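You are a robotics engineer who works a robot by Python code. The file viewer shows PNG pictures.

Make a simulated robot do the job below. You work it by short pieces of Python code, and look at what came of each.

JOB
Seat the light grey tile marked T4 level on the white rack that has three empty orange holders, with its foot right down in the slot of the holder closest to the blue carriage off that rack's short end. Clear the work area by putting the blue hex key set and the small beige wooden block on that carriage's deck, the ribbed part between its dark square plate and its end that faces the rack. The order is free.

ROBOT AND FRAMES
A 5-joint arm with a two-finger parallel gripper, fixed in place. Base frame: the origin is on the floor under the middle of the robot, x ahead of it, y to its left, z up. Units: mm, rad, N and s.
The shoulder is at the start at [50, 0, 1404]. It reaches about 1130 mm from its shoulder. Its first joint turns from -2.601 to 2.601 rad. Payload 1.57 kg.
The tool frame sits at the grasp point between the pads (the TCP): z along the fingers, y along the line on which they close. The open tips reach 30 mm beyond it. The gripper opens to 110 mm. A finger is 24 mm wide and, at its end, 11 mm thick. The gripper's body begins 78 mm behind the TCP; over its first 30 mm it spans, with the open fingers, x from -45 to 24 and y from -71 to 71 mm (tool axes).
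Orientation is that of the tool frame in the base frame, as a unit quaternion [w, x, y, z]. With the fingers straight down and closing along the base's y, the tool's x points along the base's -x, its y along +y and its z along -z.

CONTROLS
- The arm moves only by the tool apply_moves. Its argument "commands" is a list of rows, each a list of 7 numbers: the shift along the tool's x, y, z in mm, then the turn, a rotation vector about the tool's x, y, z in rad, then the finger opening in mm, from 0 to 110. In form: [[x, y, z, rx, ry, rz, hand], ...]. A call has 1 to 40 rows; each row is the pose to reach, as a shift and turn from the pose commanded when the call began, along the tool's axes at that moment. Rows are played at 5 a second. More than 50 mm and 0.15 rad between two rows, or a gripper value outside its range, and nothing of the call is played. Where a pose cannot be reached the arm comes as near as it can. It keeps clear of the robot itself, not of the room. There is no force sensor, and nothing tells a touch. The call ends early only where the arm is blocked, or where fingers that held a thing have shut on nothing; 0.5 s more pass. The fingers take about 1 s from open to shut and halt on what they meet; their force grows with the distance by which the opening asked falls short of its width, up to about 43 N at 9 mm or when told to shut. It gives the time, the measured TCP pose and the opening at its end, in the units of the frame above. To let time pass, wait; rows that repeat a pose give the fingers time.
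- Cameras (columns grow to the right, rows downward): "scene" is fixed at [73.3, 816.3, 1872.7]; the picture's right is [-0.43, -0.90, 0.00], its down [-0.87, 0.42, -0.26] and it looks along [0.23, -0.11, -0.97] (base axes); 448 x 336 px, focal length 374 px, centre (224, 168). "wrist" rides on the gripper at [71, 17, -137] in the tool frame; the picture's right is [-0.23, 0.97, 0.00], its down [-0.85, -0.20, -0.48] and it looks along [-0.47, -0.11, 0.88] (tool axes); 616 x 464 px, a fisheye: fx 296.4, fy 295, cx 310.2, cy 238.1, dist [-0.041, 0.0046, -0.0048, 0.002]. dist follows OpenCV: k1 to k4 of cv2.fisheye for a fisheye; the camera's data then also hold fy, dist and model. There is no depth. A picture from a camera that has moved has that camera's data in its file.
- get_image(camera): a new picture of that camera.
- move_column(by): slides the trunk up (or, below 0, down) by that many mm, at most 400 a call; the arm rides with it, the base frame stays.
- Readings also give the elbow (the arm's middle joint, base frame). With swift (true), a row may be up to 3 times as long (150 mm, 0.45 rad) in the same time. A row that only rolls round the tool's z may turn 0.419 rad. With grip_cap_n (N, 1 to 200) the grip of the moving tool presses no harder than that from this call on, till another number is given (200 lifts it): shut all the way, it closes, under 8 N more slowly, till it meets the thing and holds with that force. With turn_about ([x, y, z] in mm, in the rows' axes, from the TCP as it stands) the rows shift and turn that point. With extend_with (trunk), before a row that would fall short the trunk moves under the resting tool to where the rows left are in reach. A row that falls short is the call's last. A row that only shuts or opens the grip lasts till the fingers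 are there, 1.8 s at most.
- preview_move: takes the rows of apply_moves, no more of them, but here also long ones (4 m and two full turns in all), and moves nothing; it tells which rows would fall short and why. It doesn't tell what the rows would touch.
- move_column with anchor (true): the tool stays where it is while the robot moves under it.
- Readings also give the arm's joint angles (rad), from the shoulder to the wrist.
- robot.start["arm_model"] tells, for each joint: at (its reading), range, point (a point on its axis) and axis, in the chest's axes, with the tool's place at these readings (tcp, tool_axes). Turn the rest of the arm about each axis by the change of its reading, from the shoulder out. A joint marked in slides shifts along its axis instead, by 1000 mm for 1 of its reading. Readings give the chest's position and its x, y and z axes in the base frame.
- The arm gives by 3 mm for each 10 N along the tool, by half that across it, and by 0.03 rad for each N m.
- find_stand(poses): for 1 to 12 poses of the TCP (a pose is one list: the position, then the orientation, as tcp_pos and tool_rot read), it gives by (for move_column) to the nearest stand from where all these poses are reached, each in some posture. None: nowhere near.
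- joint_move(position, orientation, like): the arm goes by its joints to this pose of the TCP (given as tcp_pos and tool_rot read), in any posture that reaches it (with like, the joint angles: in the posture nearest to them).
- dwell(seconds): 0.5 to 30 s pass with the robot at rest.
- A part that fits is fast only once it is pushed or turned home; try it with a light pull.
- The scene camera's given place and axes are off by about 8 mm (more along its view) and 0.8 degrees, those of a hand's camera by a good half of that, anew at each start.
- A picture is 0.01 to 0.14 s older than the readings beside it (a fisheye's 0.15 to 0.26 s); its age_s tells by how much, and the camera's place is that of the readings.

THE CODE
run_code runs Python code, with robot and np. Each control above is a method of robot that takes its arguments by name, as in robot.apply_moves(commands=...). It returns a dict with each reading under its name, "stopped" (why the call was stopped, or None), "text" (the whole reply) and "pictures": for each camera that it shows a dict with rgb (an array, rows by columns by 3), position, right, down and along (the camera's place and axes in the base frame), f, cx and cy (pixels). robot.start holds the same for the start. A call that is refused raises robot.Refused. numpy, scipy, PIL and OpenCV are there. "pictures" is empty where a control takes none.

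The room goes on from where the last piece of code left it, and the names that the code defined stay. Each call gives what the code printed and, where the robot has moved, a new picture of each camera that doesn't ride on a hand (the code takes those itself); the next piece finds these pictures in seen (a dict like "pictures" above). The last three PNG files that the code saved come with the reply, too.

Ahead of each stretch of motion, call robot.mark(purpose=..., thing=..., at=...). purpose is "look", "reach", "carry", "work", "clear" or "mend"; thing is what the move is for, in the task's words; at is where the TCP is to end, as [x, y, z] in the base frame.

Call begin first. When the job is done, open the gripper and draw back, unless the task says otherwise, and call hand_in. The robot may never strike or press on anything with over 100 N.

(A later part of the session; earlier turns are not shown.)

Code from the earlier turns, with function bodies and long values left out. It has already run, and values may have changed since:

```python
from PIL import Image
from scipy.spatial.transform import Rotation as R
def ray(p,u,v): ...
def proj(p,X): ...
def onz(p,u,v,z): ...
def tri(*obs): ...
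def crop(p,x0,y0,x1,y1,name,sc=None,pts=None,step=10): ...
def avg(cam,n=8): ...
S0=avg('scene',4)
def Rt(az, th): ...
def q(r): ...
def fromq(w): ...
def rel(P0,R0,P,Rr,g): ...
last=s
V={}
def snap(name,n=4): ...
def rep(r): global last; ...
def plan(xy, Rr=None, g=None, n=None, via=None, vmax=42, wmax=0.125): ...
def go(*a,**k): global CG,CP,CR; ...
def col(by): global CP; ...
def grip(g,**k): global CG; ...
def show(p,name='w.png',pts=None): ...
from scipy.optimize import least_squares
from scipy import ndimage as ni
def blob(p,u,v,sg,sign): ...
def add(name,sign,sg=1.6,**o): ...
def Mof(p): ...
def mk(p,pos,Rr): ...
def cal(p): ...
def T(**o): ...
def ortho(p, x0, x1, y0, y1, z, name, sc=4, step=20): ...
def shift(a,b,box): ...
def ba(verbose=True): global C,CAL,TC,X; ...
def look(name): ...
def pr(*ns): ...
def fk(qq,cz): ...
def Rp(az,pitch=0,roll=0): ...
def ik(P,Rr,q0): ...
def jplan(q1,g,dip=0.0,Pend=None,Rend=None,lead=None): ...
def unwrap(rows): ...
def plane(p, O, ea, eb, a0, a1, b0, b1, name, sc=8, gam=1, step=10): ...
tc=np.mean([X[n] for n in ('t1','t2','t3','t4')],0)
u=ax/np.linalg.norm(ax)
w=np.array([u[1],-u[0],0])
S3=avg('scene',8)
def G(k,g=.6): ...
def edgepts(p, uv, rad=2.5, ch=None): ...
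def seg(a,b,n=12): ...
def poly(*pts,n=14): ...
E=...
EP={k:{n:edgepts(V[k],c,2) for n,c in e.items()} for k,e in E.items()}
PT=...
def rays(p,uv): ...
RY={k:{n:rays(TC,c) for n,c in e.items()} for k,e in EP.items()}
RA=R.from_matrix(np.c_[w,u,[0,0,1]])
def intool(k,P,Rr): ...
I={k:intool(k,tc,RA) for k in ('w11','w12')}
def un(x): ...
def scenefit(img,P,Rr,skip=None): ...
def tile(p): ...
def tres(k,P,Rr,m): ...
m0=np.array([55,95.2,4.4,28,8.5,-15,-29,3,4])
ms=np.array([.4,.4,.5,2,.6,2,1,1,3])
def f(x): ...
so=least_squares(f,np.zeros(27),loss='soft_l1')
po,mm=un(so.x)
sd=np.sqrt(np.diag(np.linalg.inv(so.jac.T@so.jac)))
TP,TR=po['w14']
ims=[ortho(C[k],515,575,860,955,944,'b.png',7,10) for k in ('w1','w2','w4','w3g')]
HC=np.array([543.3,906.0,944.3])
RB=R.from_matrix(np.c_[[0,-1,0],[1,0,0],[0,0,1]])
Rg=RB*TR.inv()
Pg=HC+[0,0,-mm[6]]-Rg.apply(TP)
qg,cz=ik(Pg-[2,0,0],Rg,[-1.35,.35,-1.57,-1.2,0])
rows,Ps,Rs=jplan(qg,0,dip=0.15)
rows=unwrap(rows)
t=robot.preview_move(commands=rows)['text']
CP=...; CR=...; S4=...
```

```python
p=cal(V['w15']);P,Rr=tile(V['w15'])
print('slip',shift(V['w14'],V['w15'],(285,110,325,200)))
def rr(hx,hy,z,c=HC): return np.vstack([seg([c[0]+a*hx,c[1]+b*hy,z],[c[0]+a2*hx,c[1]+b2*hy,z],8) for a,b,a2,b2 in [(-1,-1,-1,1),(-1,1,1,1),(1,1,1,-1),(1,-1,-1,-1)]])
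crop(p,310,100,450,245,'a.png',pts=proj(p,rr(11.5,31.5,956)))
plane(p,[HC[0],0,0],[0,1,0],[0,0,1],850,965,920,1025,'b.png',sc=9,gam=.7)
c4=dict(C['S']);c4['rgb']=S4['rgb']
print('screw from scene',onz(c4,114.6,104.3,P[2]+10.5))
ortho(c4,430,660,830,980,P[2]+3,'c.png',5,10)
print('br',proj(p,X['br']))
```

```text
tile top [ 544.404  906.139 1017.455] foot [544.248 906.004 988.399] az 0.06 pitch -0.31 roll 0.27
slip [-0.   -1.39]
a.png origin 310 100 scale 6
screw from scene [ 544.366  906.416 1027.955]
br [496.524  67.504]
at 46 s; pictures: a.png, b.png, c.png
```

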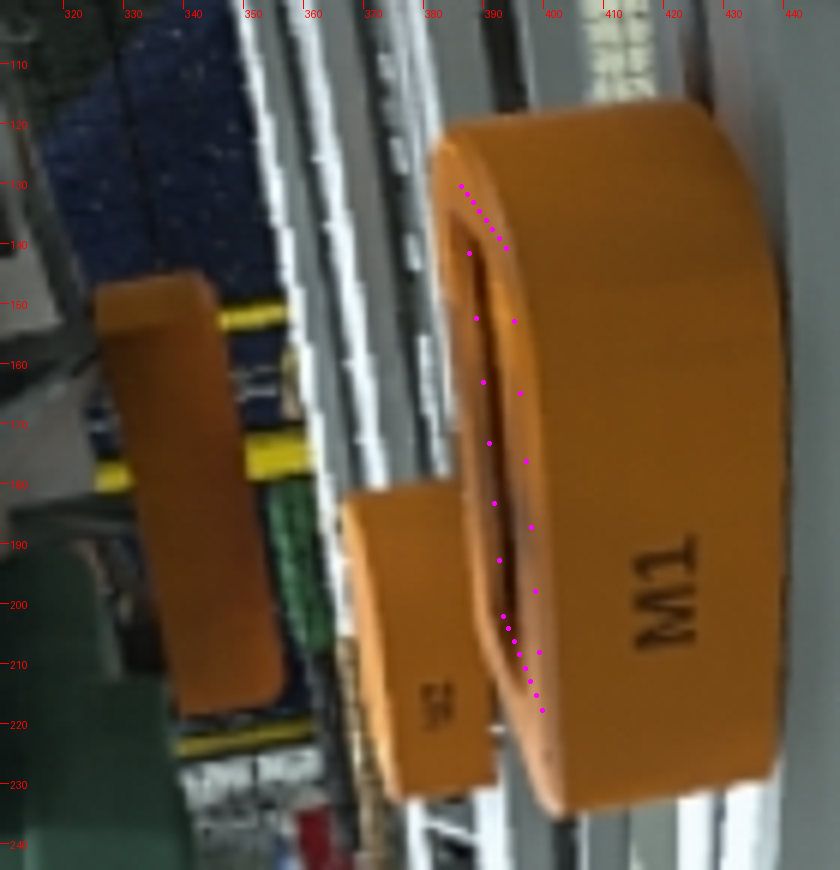

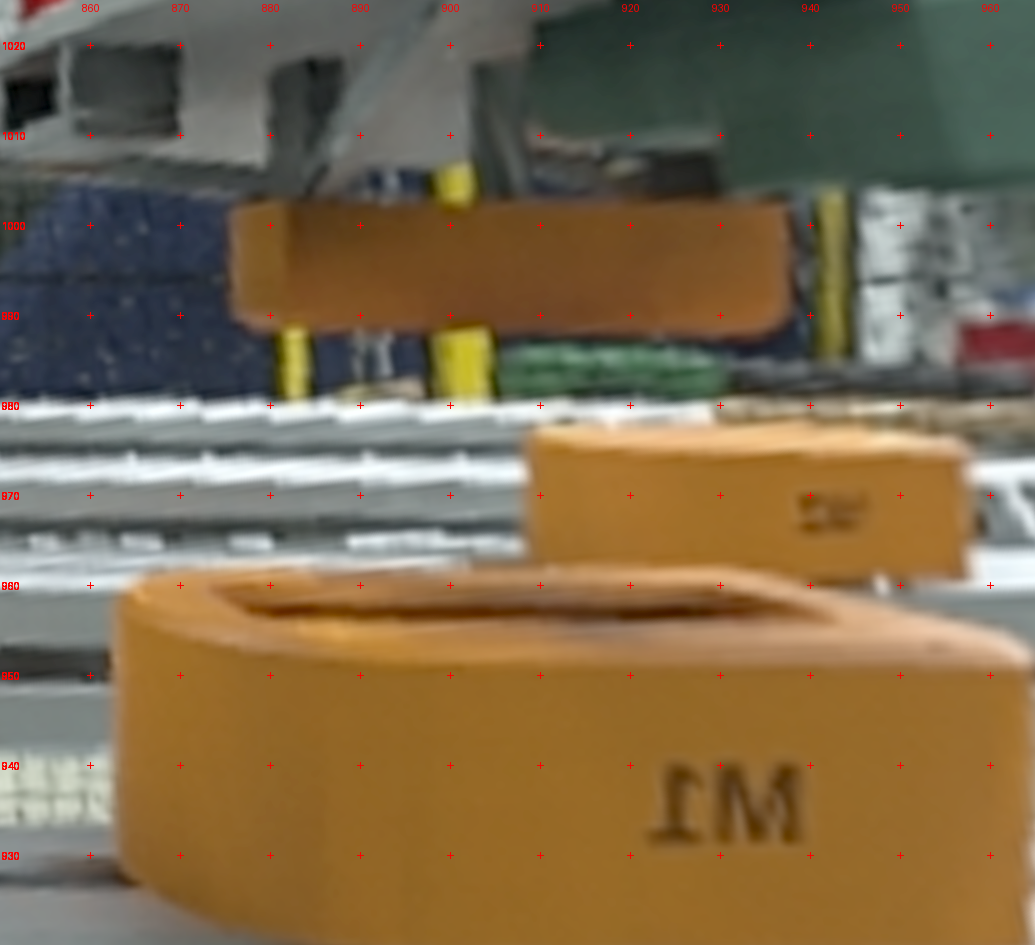

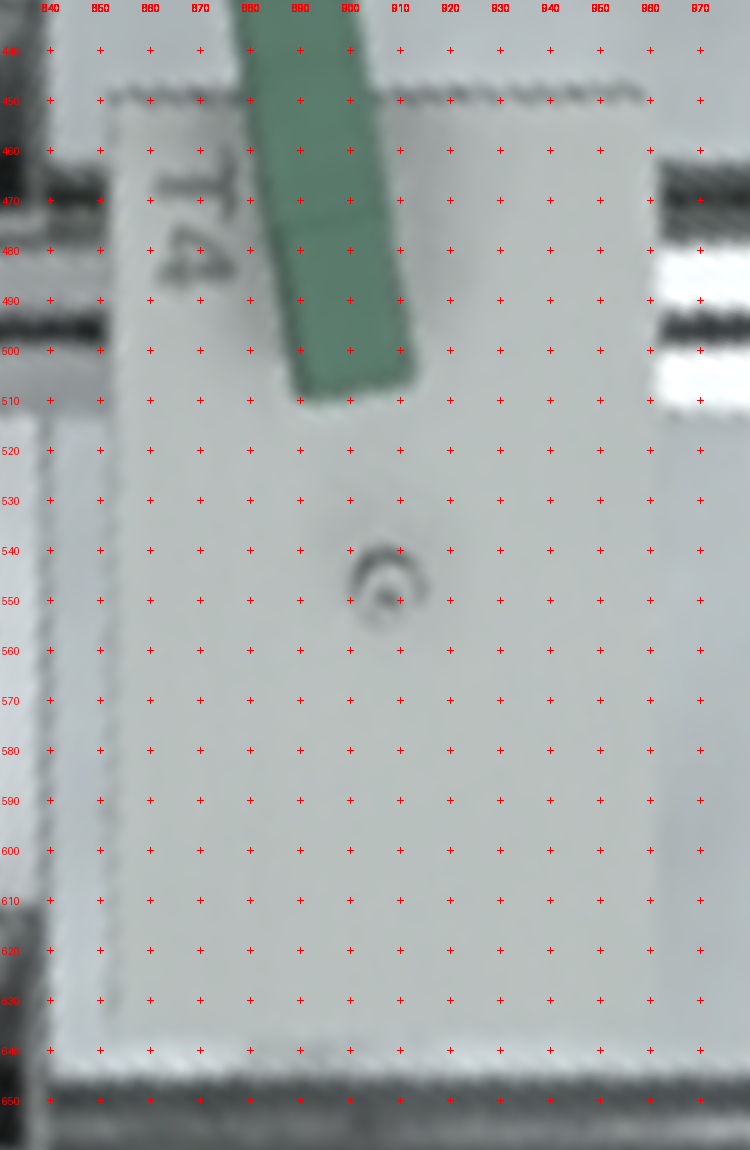

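```python
robot.mark(purpose='carry',thing='light grey tile T4',at=[473,895,975])
go(CP[:2]+[-1.2,0],n=1)
col(-37)
look('w16');tile(V['w16'])
plane(cal(V['w16']),[HC[0],0,0],[0,1,0],[0,0,1],850,965,920,1000,'b.png',sc=9,gam=.7);show(V['w16'])
```

```text
t 47.0 tcp [473.9, 894.5, 1019.3] cmd [ 470.2  894.7 1020. ] rot err deg [-0.27  0.31  0.06] grip 3.8 q [-1.354, 0.0, 0.0, 0.358, -1.632, -1.197, 0.009] chest z 1005.8 stopped None
t 48.0 tcp [472.4, 895.6, 980.8] cmd [470.2 894.7 983. ] rot err deg [-0.07  0.03  0.13] grip 3.8 q [-1.354, 0.0, 0.0, 0.358, -1.634, -1.197, 0.01] chest z 966.7 stopped None
t 48.5 tcp [472.4, 895.5, 980.9] cmd [470.2 894.7 983. ] rot err deg [-0.14  0.2   0.07] grip 3.8 q [-1.354, 0.0, 0.0, 0.358, -1.634, -1.197, 0.009] chest z 967.0 stopped None
tile top [542.305 906.846 980.007] foot [542.203 906.773 950.951] az 0.07 pitch -0.20 roll 0.14
w.png origin 0 0 scale 2
at 49 s; pictures: scene, b.png, w.png
```

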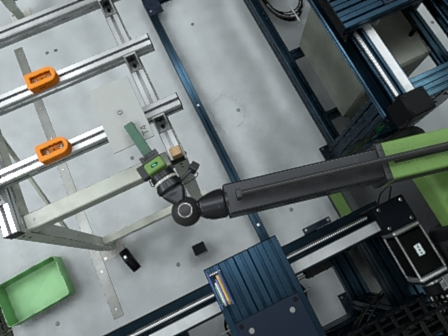

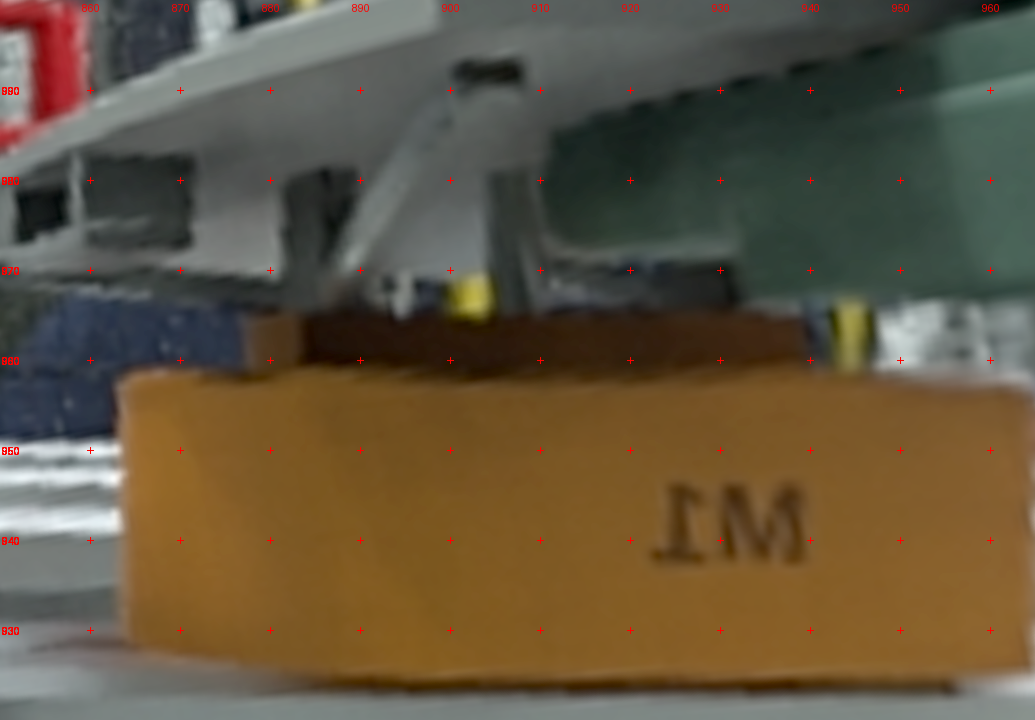

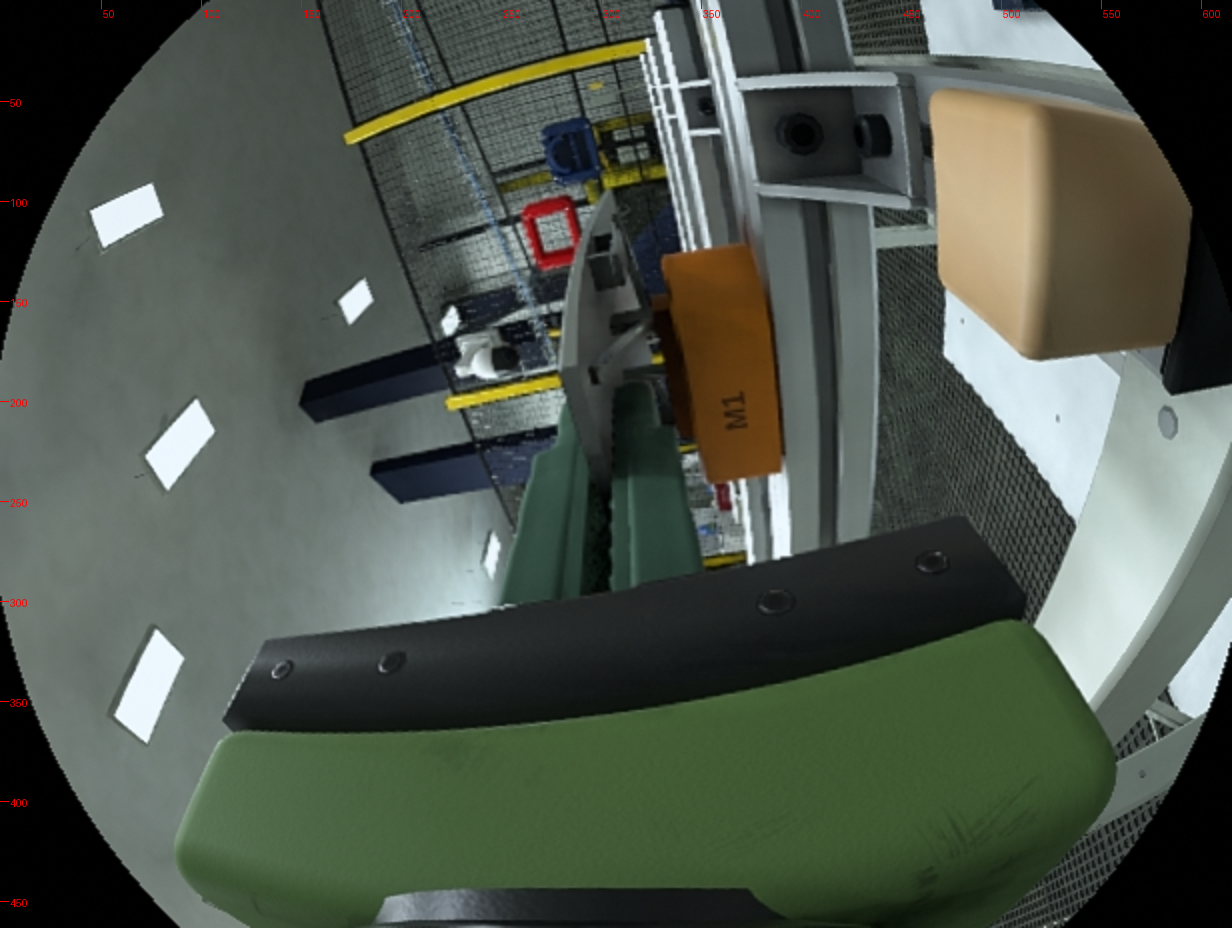

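```python
robot.mark(purpose='work',thing='light grey tile T4',at=[473,895,974])
col(-10)
look('w17');tile(V['w17'])
plane(cal(V['w17']),[HC[0],0,0],[0,1,0],[0,0,1],850,965,920,1000,'b.png',sc=9,gam=.7);show(V['w17'])
```

```text
t 49.3 tcp [472.0, 893.9, 975.8] cmd [470.2 894.7 973. ] rot err deg [ 0.1  -0.64  0.02] grip 3.8 q [-1.354, 0.0, 0.0, 0.358, -1.649, -1.197, 0.016] chest z 956.7 stopped None
t 49.8 tcp [472.0, 893.9, 975.8] cmd [470.2 894.7 973. ] rot err deg [ 0.1  -0.64  0.02] grip 3.8 q [-1.354, 0.0, 0.0, 0.358, -1.649, -1.197, 0.016] chest z 956.7 stopped None
tile top [541.918 905.194 975.986] foot [542.245 905.243 946.931] az 0.02 pitch 0.64 roll -0.10
w.png origin 0 0 scale 2
at 50 s; pictures: scene, b.png, w.png
```

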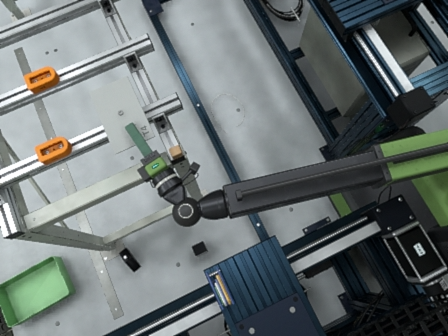

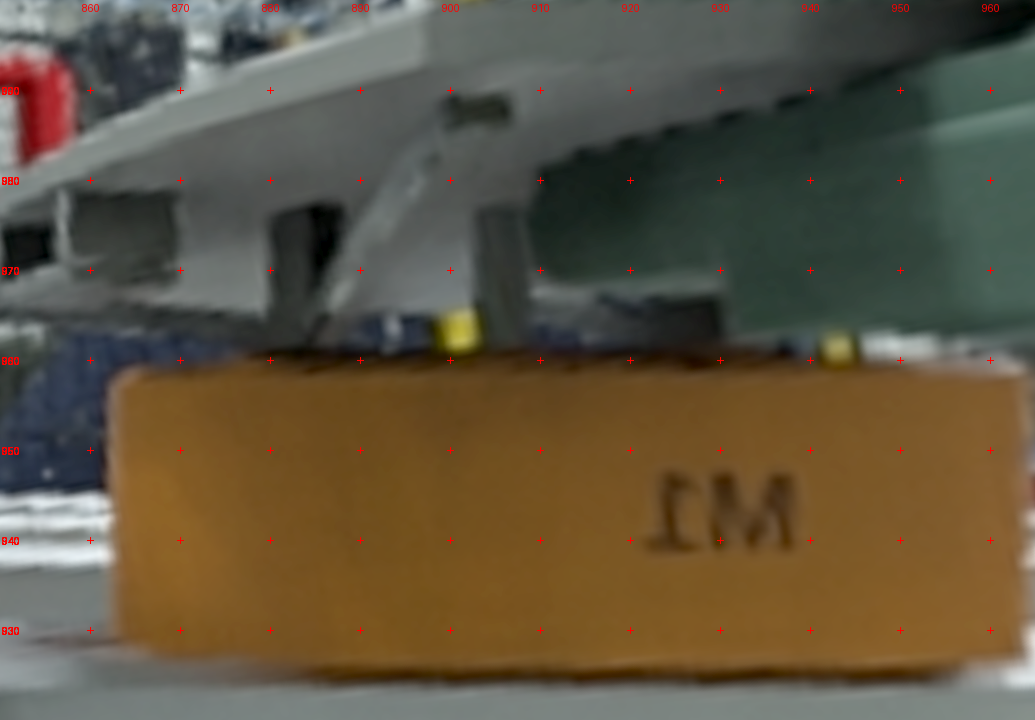

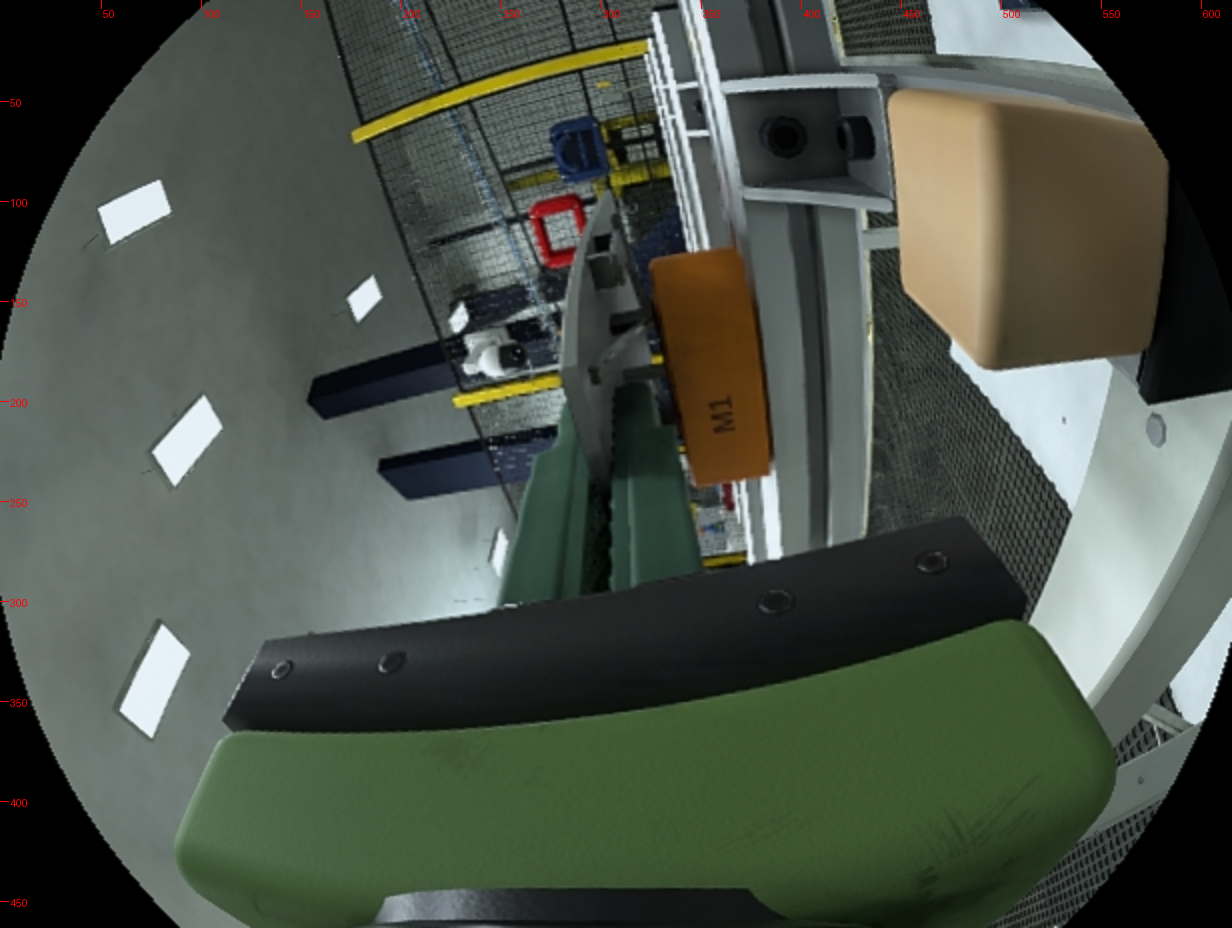

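```python
back=CP[:2]-78*np.array([np.cos(np.radians(9)),np.sin(np.radians(9))])
robot.mark(purpose='clear',thing='light grey tile T4',at=[float(back[0]),float(back[1]),973.])
grip(22)
snap('w18a',1)
go(back,n=5)
show(look('w18'))
plane(cal(V['w18']),[HC[0],0,0],[0,1,0],[0,0,1],830,1040,915,1005,'b.png',sc=6,gam=.7)
S5=avg('scene',6);crop(S5,50,40,230,220,'a.png')
```

```text
t 50.5 tcp [474.3, 895.5, 972.6] cmd [470.2 894.7 973. ] rot err deg [-0.24 -0.04  0.18] grip 21.5 q [-1.354, 0.0, 0.0, 0.358, -1.637, -1.197, 0.01] chest z 957.8 stopped None
t 51.9 tcp [396.7, 882.9, 972.4] cmd [393.1 882.5 973. ] rot err deg [-0.3   0.02  0.12] grip 21.5 q [-1.44, 0.0, 0.0, 0.333, -1.634, -1.281, 0.003] chest z 957.9 stopped None
t 52.4 tcp [396.4, 883.3, 971.5] cmd [393.1 882.5 973. ] rot err deg [-0.3   0.02  0.12] grip 21.5 q [-1.44, 0.0, 0.0, 0.333, -1.634, -1.283, 0.003] chest z 957.9 stopped None
w.png origin 0 0 scale 2
a.png origin 50 40 scale 5
at 52 s; pictures: scene, w.png, b.png, a.png
```

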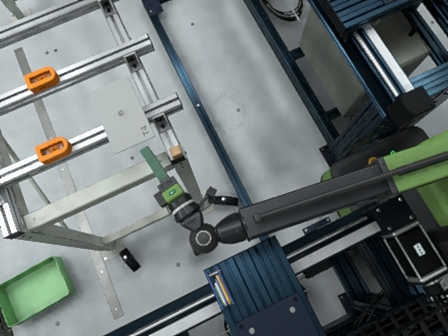

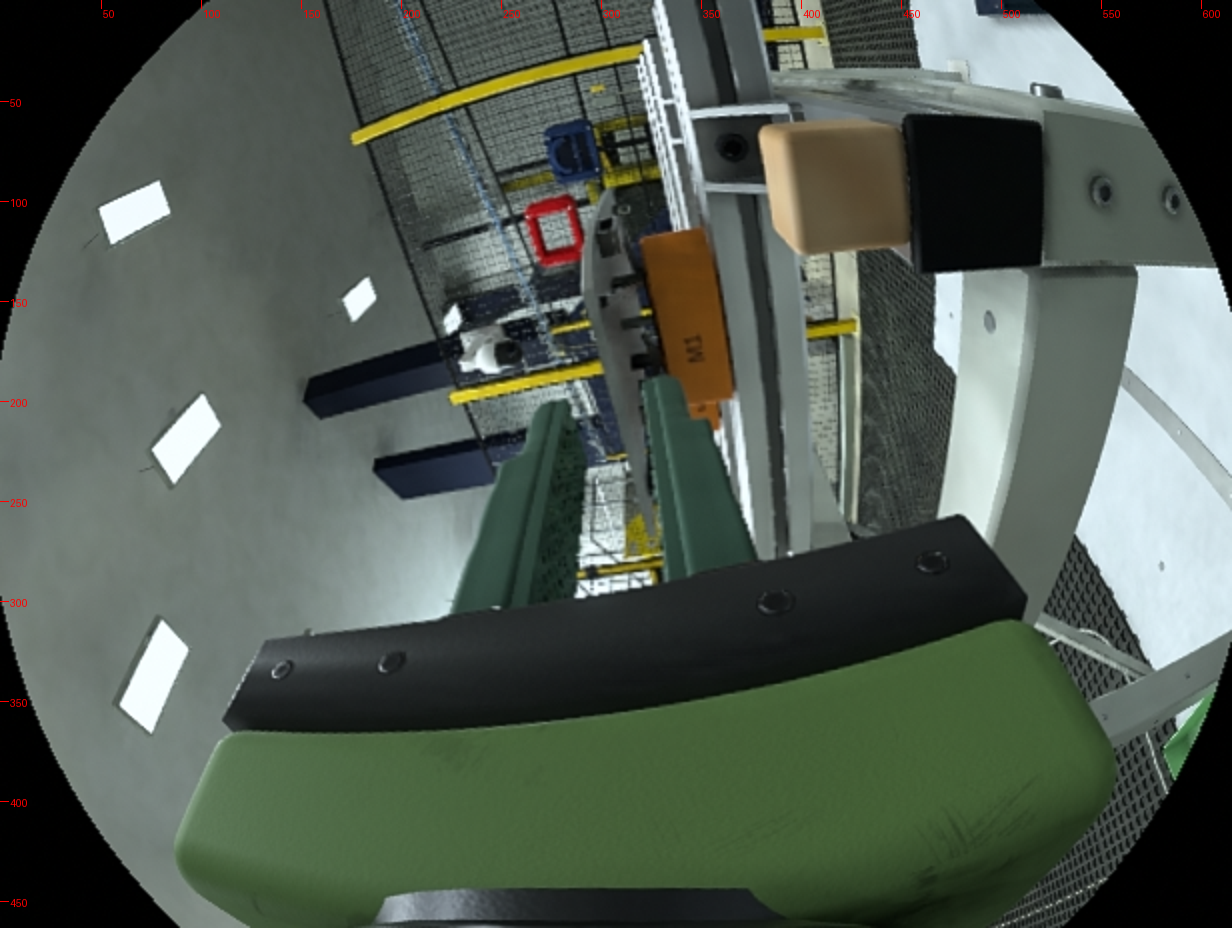

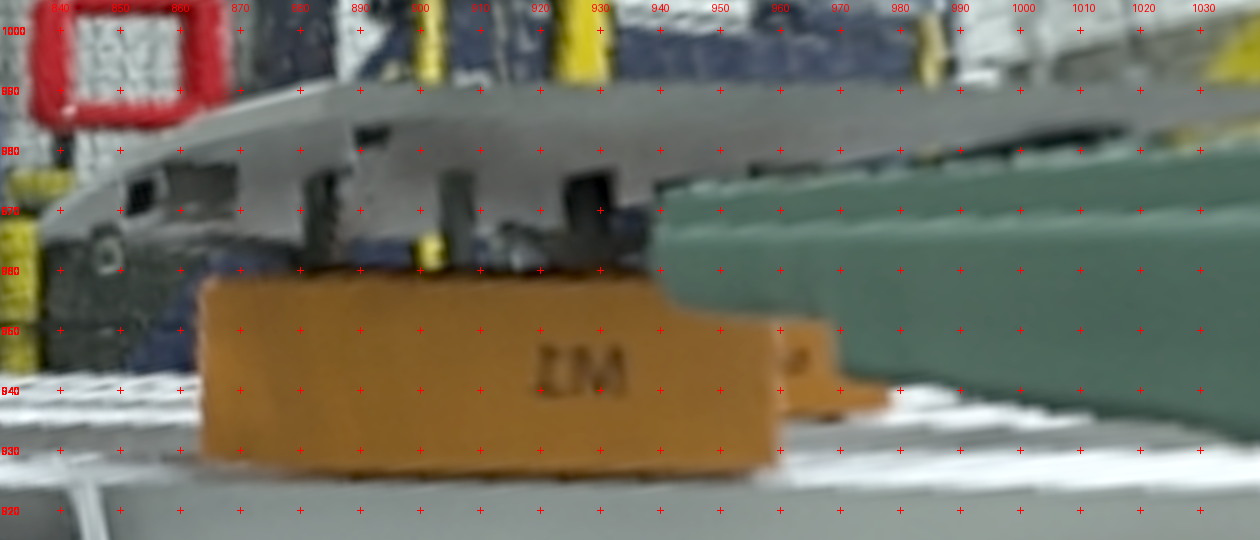

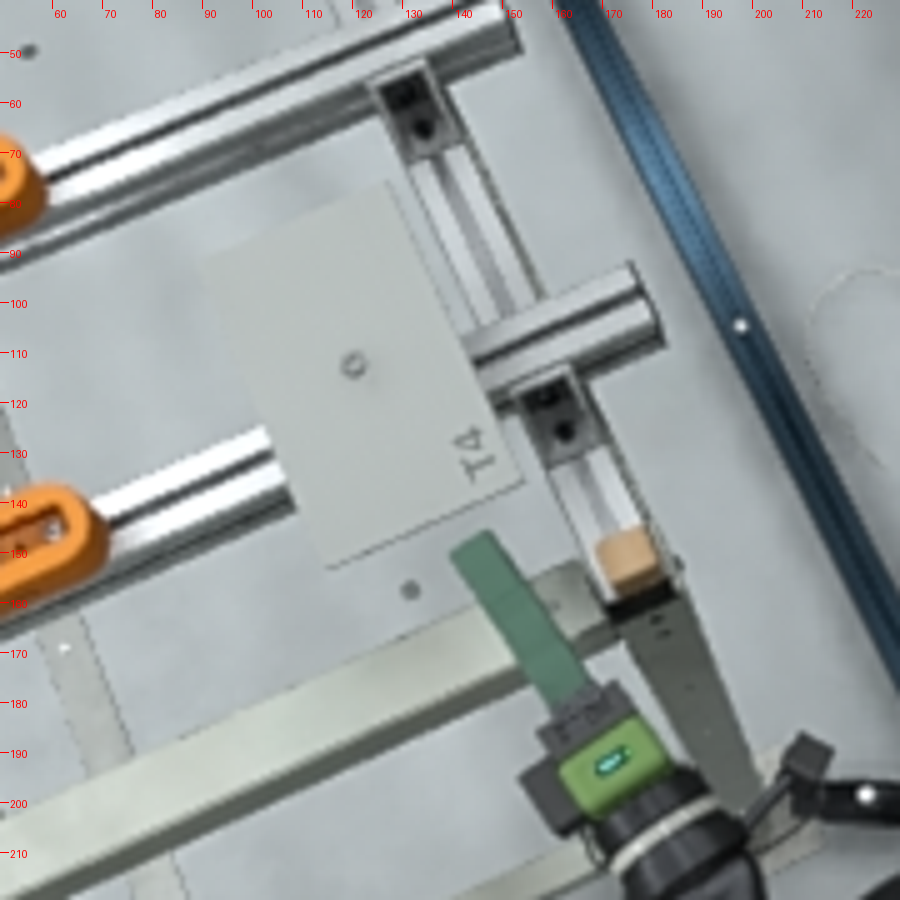

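```python
p=cal(V['w18']);uu=np.linspace(-95,95,12)
mod=np.vstack([np.c_[543+uu,np.full(12,851.5),975-3.8+4.4*(1-(uu/95)**2)],seg([448,851.5,971.2],[448,961,971.2]),seg([448,851.5,975],[448,961,975])])
crop(G('w18',.8),275,85,375,285,'a.png',pts=proj(p,mod))
print('screw',onz(C['S'],120.2,112.4,984))
def box(c,h): return np.array([[c[0]+a*h[0],c[1]+b*h[1],c[2]+d*h[2]] for a in(-1,1) for b in(-1,1) for d in(-1,1)])
def mask(p,x0,y0,x1,y1):
    im=p['rgb'].astype(float);m=(im[...,0]>1.12*im[...,1])&(im[...,0]>1.35*im[...,2])&(im[...,0]>60);mm_=np.zeros_like(m);mm_[y0:y1,x0:x1]=m[y0:y1,x0:x1]
    l,n=ni.label(mm_);k=np.argmax(ni.sum(mm_,l,range(1,n+1)))+1;return np.argwhere(l==k)[:,::-1]
vs=[(cal(V['w18']),(370,50,470,135)),(cal(V['w16']),(455,35,600,190)),(C['w0'],(495,154,523,180)),(C['S'],(165,142,185,161))]
dirs=np.array([[np.cos(a),np.sin(a)] for a in np.arange(16)*np.pi/8]);sup=[(mask(p,*b)@dirs.T).max(0)+.3 for p,b in vs]
sph=np.array([v/np.linalg.norm(v) for v in np.array(np.meshgrid(*[[-1,0,1]]*3)).reshape(3,-1).T if v.any()])
def bp(x): return x[:3]+R.from_rotvec([0,0,x[6]]).apply((box([0,0,0],x[3:6]-2)[:,None]+2*sph).reshape(-1,3))
so=least_squares(lambda x:np.concatenate([((proj(p,bp(x))@dirs.T).max(0)-s_)*np.linalg.norm(p['position']-x[:3])/p['f'] for (p,b),s_ in zip(vs,sup)]),[413,820,899,12,12,12,0.]);BL=so.x;print(BL,np.sqrt(np.mean(so.fun**2)))
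```

```text
a.png origin 275 85 scale 5
screw [541.614 905.974 984.   ]
[408.306 819.328 903.594  10.402  12.983  12.987   0.025] 3.477427317548953
at 52 s; pictures: a.png
```

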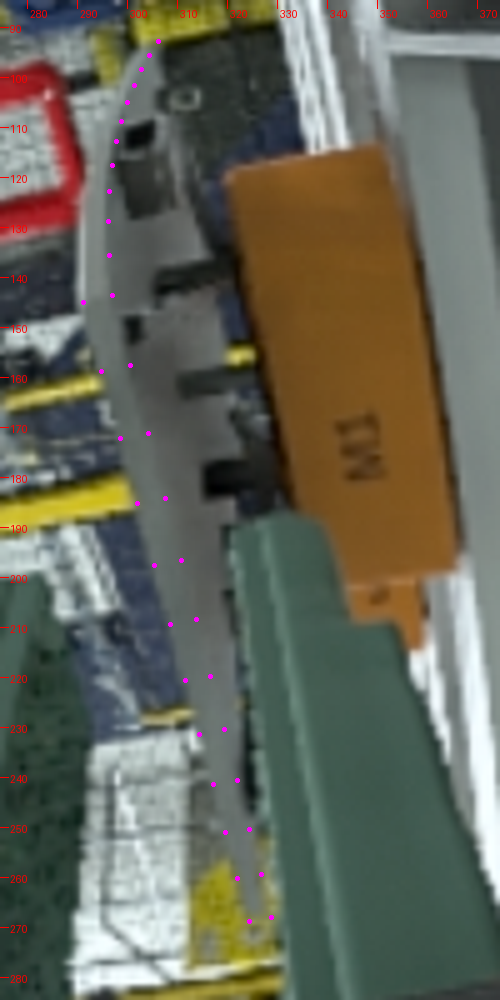

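```python
robot.mark(purpose='reach',thing='small beige wooden block',at=[411,818,923])
col(267)
rows,P,Rr,g=plan([410,817],Rt(90,6),56,via=[260,780],vmax=48,wmax=.14)
print(np.round([CP+CR.apply(r[:3])+(CR*R.from_rotvec(r[3:6])).apply([0,0,30]) for r in rows])[::2].tolist())
go([410,817],Rt(90,6),56,via=[260,780],vmax=48,wmax=.14)
show(look('w19'))
ortho(cal(V['w19']),370,460,780,870,914,'a.png',8,10)
```

```text
t 55.8 tcp [396.2, 884.3, 1238.6] cmd [ 393.1  882.5 1240. ] rot err deg [-0.3   0.02  0.12] grip 21.5 q [-1.44, 0.0, 0.0, 0.333, -1.634, -1.283, 0.003] chest z 1224.5 stopped None
[[425.0, 886.0, 1238.0], [438.0, 877.0, 1210.0], [456.0, 863.0, 1161.0], [467.0, 847.0, 1101.0], [466.0, 834.0, 1043.0], [453.0, 825.0, 998.0], [436.0, 821.0, 971.0], [420.0, 820.0, 961.0], [411.0, 820.0, 959.0]]
t 59.8 tcp [412.9, 817.0, 988.4] cmd [410.  817.  988.6] rot err deg [-0.08  0.24  0.01] grip 56.7 q [-1.14, 0.0, 0.0, 0.353, 0.045, -1.48, -0.433] chest z 1225.7 stopped None
t 60.3 tcp [413.1, 816.9, 988.4] cmd [410.  817.  988.6] rot err deg [-0.08  0.24  0.01] grip 56.7 q [-1.14, 0.0, 0.0, 0.353, 0.047, -1.48, -0.433] chest z 1225.7 stopped None
w.png origin 0 0 scale 2
at 60 s; pictures: scene, w.png, a.png
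```

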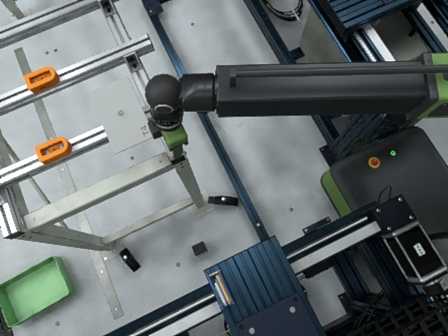

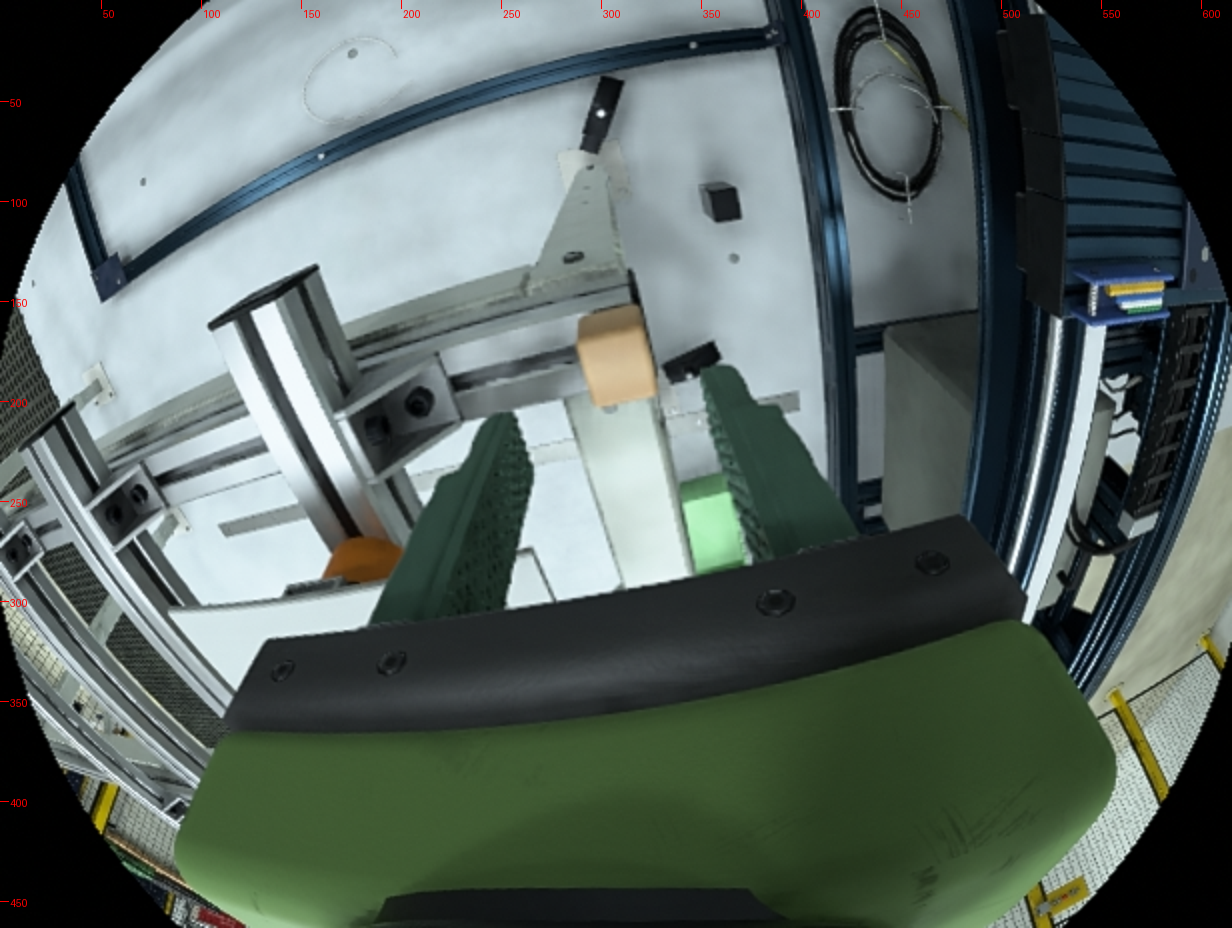

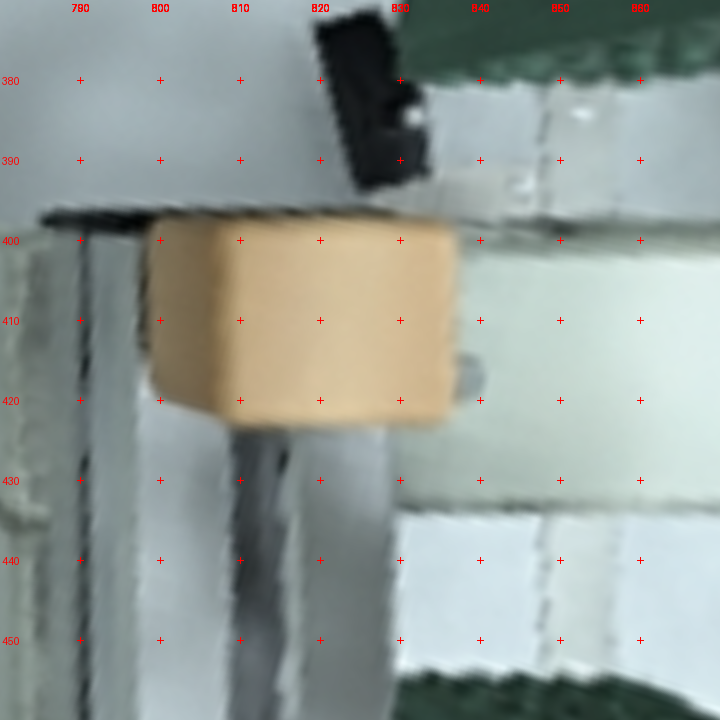

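```python
vs=[(cal(V['w18']),(370,50,470,135)),(cal(V['w19']),(280,145,335,208)),(cal(V['w17']),(435,35,590,195))];sup=[(mask(p,*b)@dirs.T).max(0)+.3 for p,b in vs]
so=least_squares(lambda x:np.concatenate([((proj(p,bp(x))@dirs.T).max(0)-s_)*np.linalg.norm(p['position']-x[:3])/p['f'] for (p,b),s_ in zip(vs,sup)]),[411,821,902,13,14,13,0.],loss='soft_l1');BL=so.x;print(BL,np.sqrt(np.mean(so.fun**2)))
robot.mark(purpose='reach',thing='small beige wooden block',at=[410,820,925])
go(CP[:2]+[-2.8,2.8],n=1)
col(-63)
grip(0,grip_cap_n=20)
show(snap('w20'))
```

```text
[409.477 820.251 903.97   10.47   13.537  15.113  -0.019] 4.789844399259345
t 60.8 tcp [408.9, 819.3, 988.7] cmd [407.2 819.8 988.6] rot err deg [-0.24  0.24  0.01] grip 56.7 q [-1.145, 0.0, 0.0, 0.353, 0.045, -1.48, -0.429] chest z 1225.7 stopped None
t 62.1 tcp [408.8, 820.3, 923.8] cmd [407.2 819.8 925.6] rot err deg [-0.16  0.16  0.01] grip 56.7 q [-1.145, 0.0, 0.0, 0.354, 0.047, -1.478, -0.429] chest z 1160.5 stopped None
t 64.3 tcp [409.2, 820.1, 923.7] cmd [407.2 819.8 925.6] rot err deg [-0.17  0.17 -0.07] grip 24.7 q [-1.145, 0.0, 0.0, 0.354, 0.045, -1.48, -0.429] chest z 1160.6 stopped None
w.png origin 0 0 scale 2
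at 64 s; pictures: scene, w.png
```

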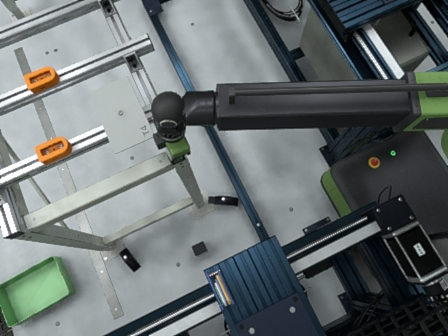

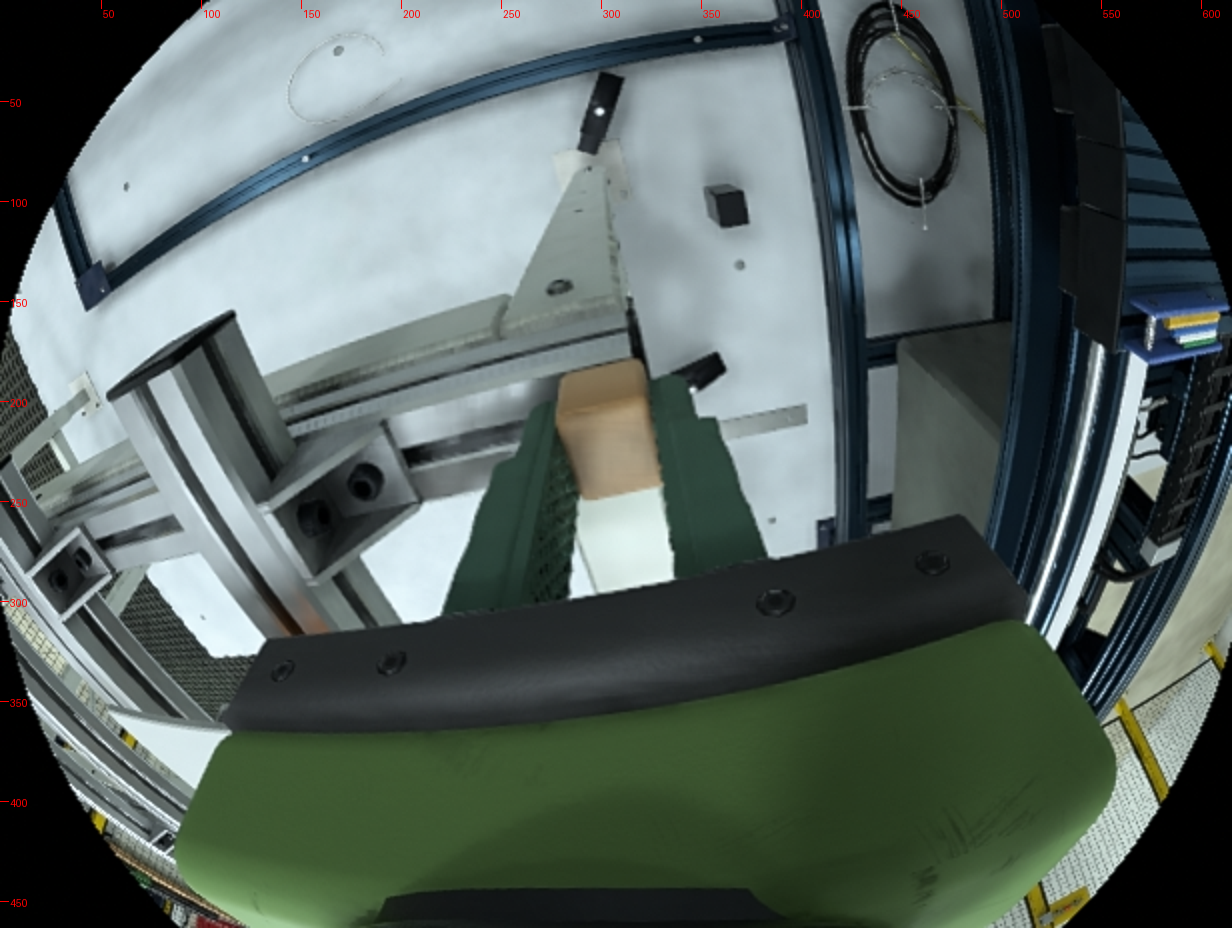

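```python
zb=[]
for k,uv in (('w18',(453,92)),('w17',(581,130))):
    o,d=ray(cal(V[k]),*uv);zb.append((o+d*(398.5-o[0])/d[0])[2])
print('block bottom',zb)
robot.mark(purpose='carry',thing='small beige wooden block',at=[25,754,838])
col(25)
go([23,754],vmax=48)
col(-95)
show(look('w21'))
ims=[ortho(c,-80,120,650,900,803.5,'a.png',3) for c in (dict(C['S'],rgb=S5['rgb']),cal(V['w21']))];Image.fromarray(np.hstack(ims)).save('a.png')
```

```text
block bottom [np.float64(889.5282960709396), np.float64(888.9615795896277)]
t 65.6 tcp [409.4, 820.5, 950.0] cmd [407.2 819.8 950.6] rot err deg [-0.17  0.17 -0.07] grip 26.2 q [-1.145, 0.0, 0.0, 0.354, 0.045, -1.48, -0.428] chest z 1186.0 stopped None
t 66.3 tcp [404.1, 818.6, 950.0] cmd [ 23.  754.  950.6] rot err deg [-0.24  0.08  0.  ] grip 12.6 q [-1.152, 0.0, 0.0, 0.351, 0.044, -1.48, -0.422] chest z 1186.1 stopped stopped in row 1: the held thing left the tool; the commanded pose is now the measured one
t 68.8 tcp [403.6, 819.4, 950.4] cmd [ 23.  754.  855.6] rot err deg [-1.7  -0.09  0.08] grip 0.0 q [-1.154, 0.0, 0.0, 0.358, 0.031, -1.504, -0.419] chest z 1184.8 stopped the arm was blocked; the commanded pose is now the measured one
t 69.3 tcp [403.5, 819.2, 950.3] cmd [ 23.  754.  855.6] rot err deg [-1.38 -0.25  0.15] grip 0.0 q [-1.154, 0.0, 0.0, 0.358, 0.031, -1.497, -0.419] chest z 1184.1 stopped None
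w.png origin 0 0 scale 2
at 69 s; pictures: scene, w.png, a.png
```

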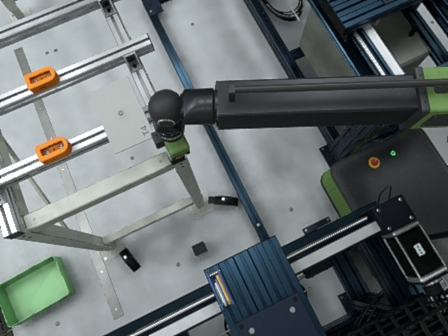

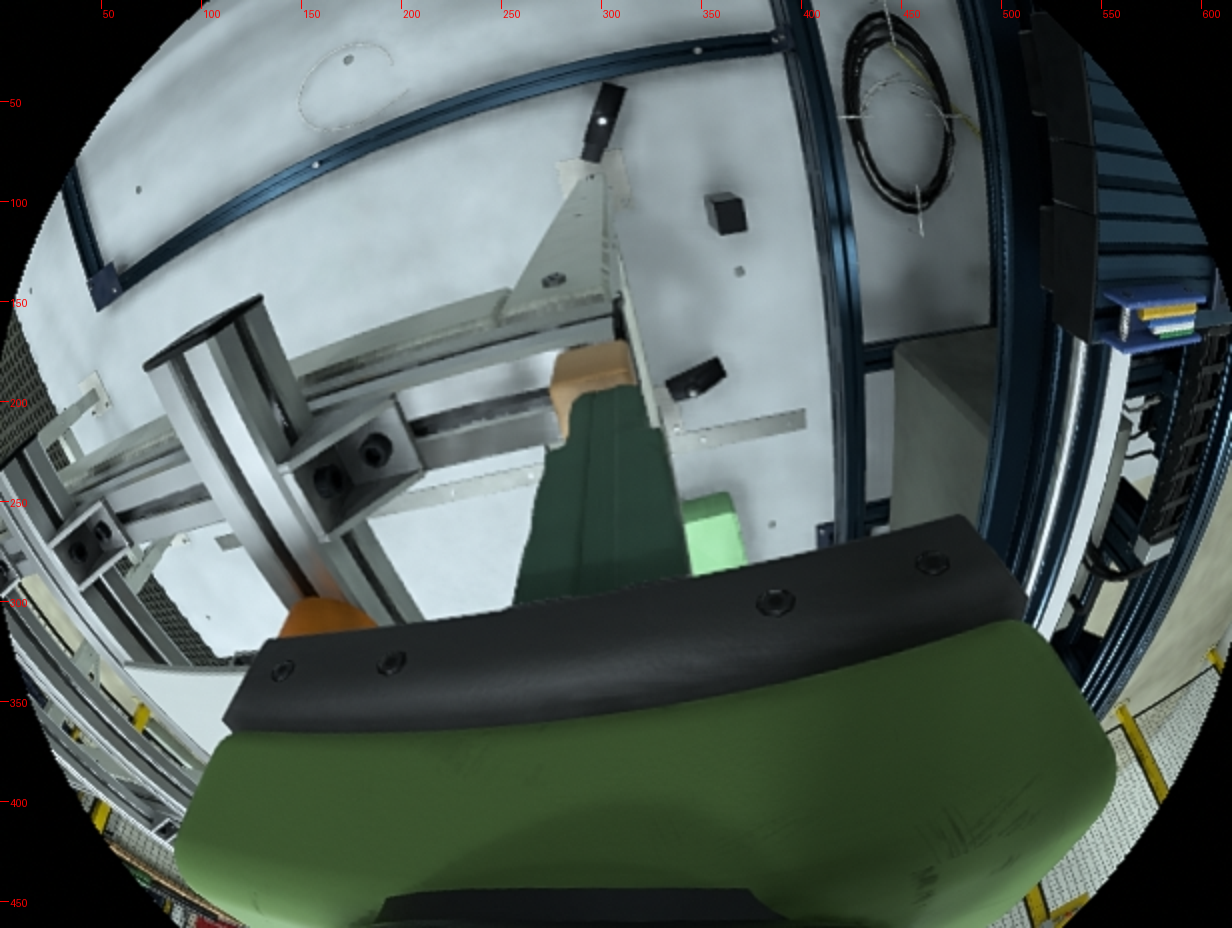

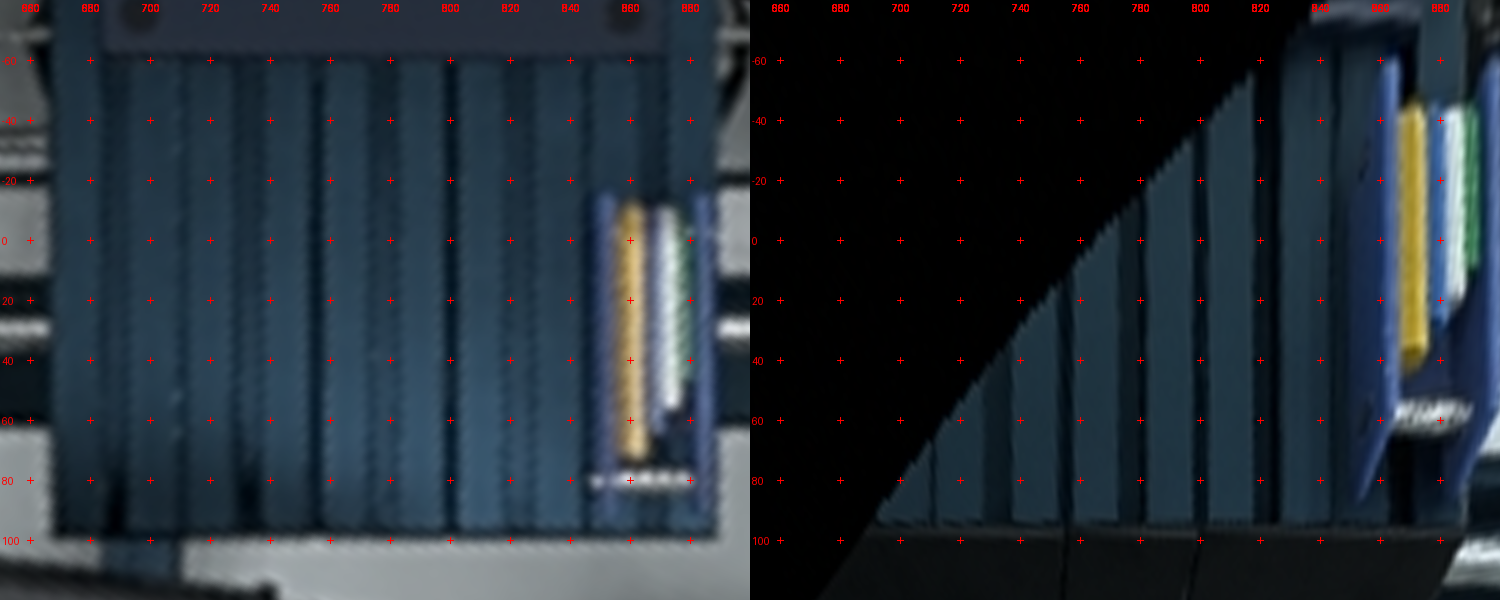

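```python
CP=np.array(last['tcp_pos'],float);CR=fromq(last['tool_rot']);CG=0
_rep=rep
def rep(r):
    global CP,CR
    _rep(r)
    if r['stopped']:
        CP=np.array(r['tcp_pos'],float);CR=fromq(r['tool_rot']);raise Exception('STOP: '+r['stopped'])
ims=[ortho(cal(V[k]),380,520,785,860,889,'a.png',6,10) for k in ('w19','w20','w21')];Image.fromarray(np.hstack(ims)).save('a.png')
crop(G('w18',.7),370,45,540,150,'b.png')
S6=avg('scene',4);ims=[]
for im in (S5,S6): crop(im,80,65,200,175,'c.png',sc=6);ims.append(np.array(Image.open('c.png')))
Image.fromarray(np.hstack(ims)).save('c.png')
for uv in [(392,90),(453,92),(420,60),(425,125)]:
    o,d=ray(cal(V['w18']),*uv);print((o+d*(398.5-o[0])/d[0]))
```

```text
b.png origin 370 45 scale 7
c.png origin 80 65 scale 6
c.png origin 80 65 scale 6
[398.5   816.931 918.597]
[398.5   819.943 889.528]
[398.5   804.156 904.005]
[398.5   835.092 904.932]
at 69 s; pictures: a.png, b.png, c.png
```

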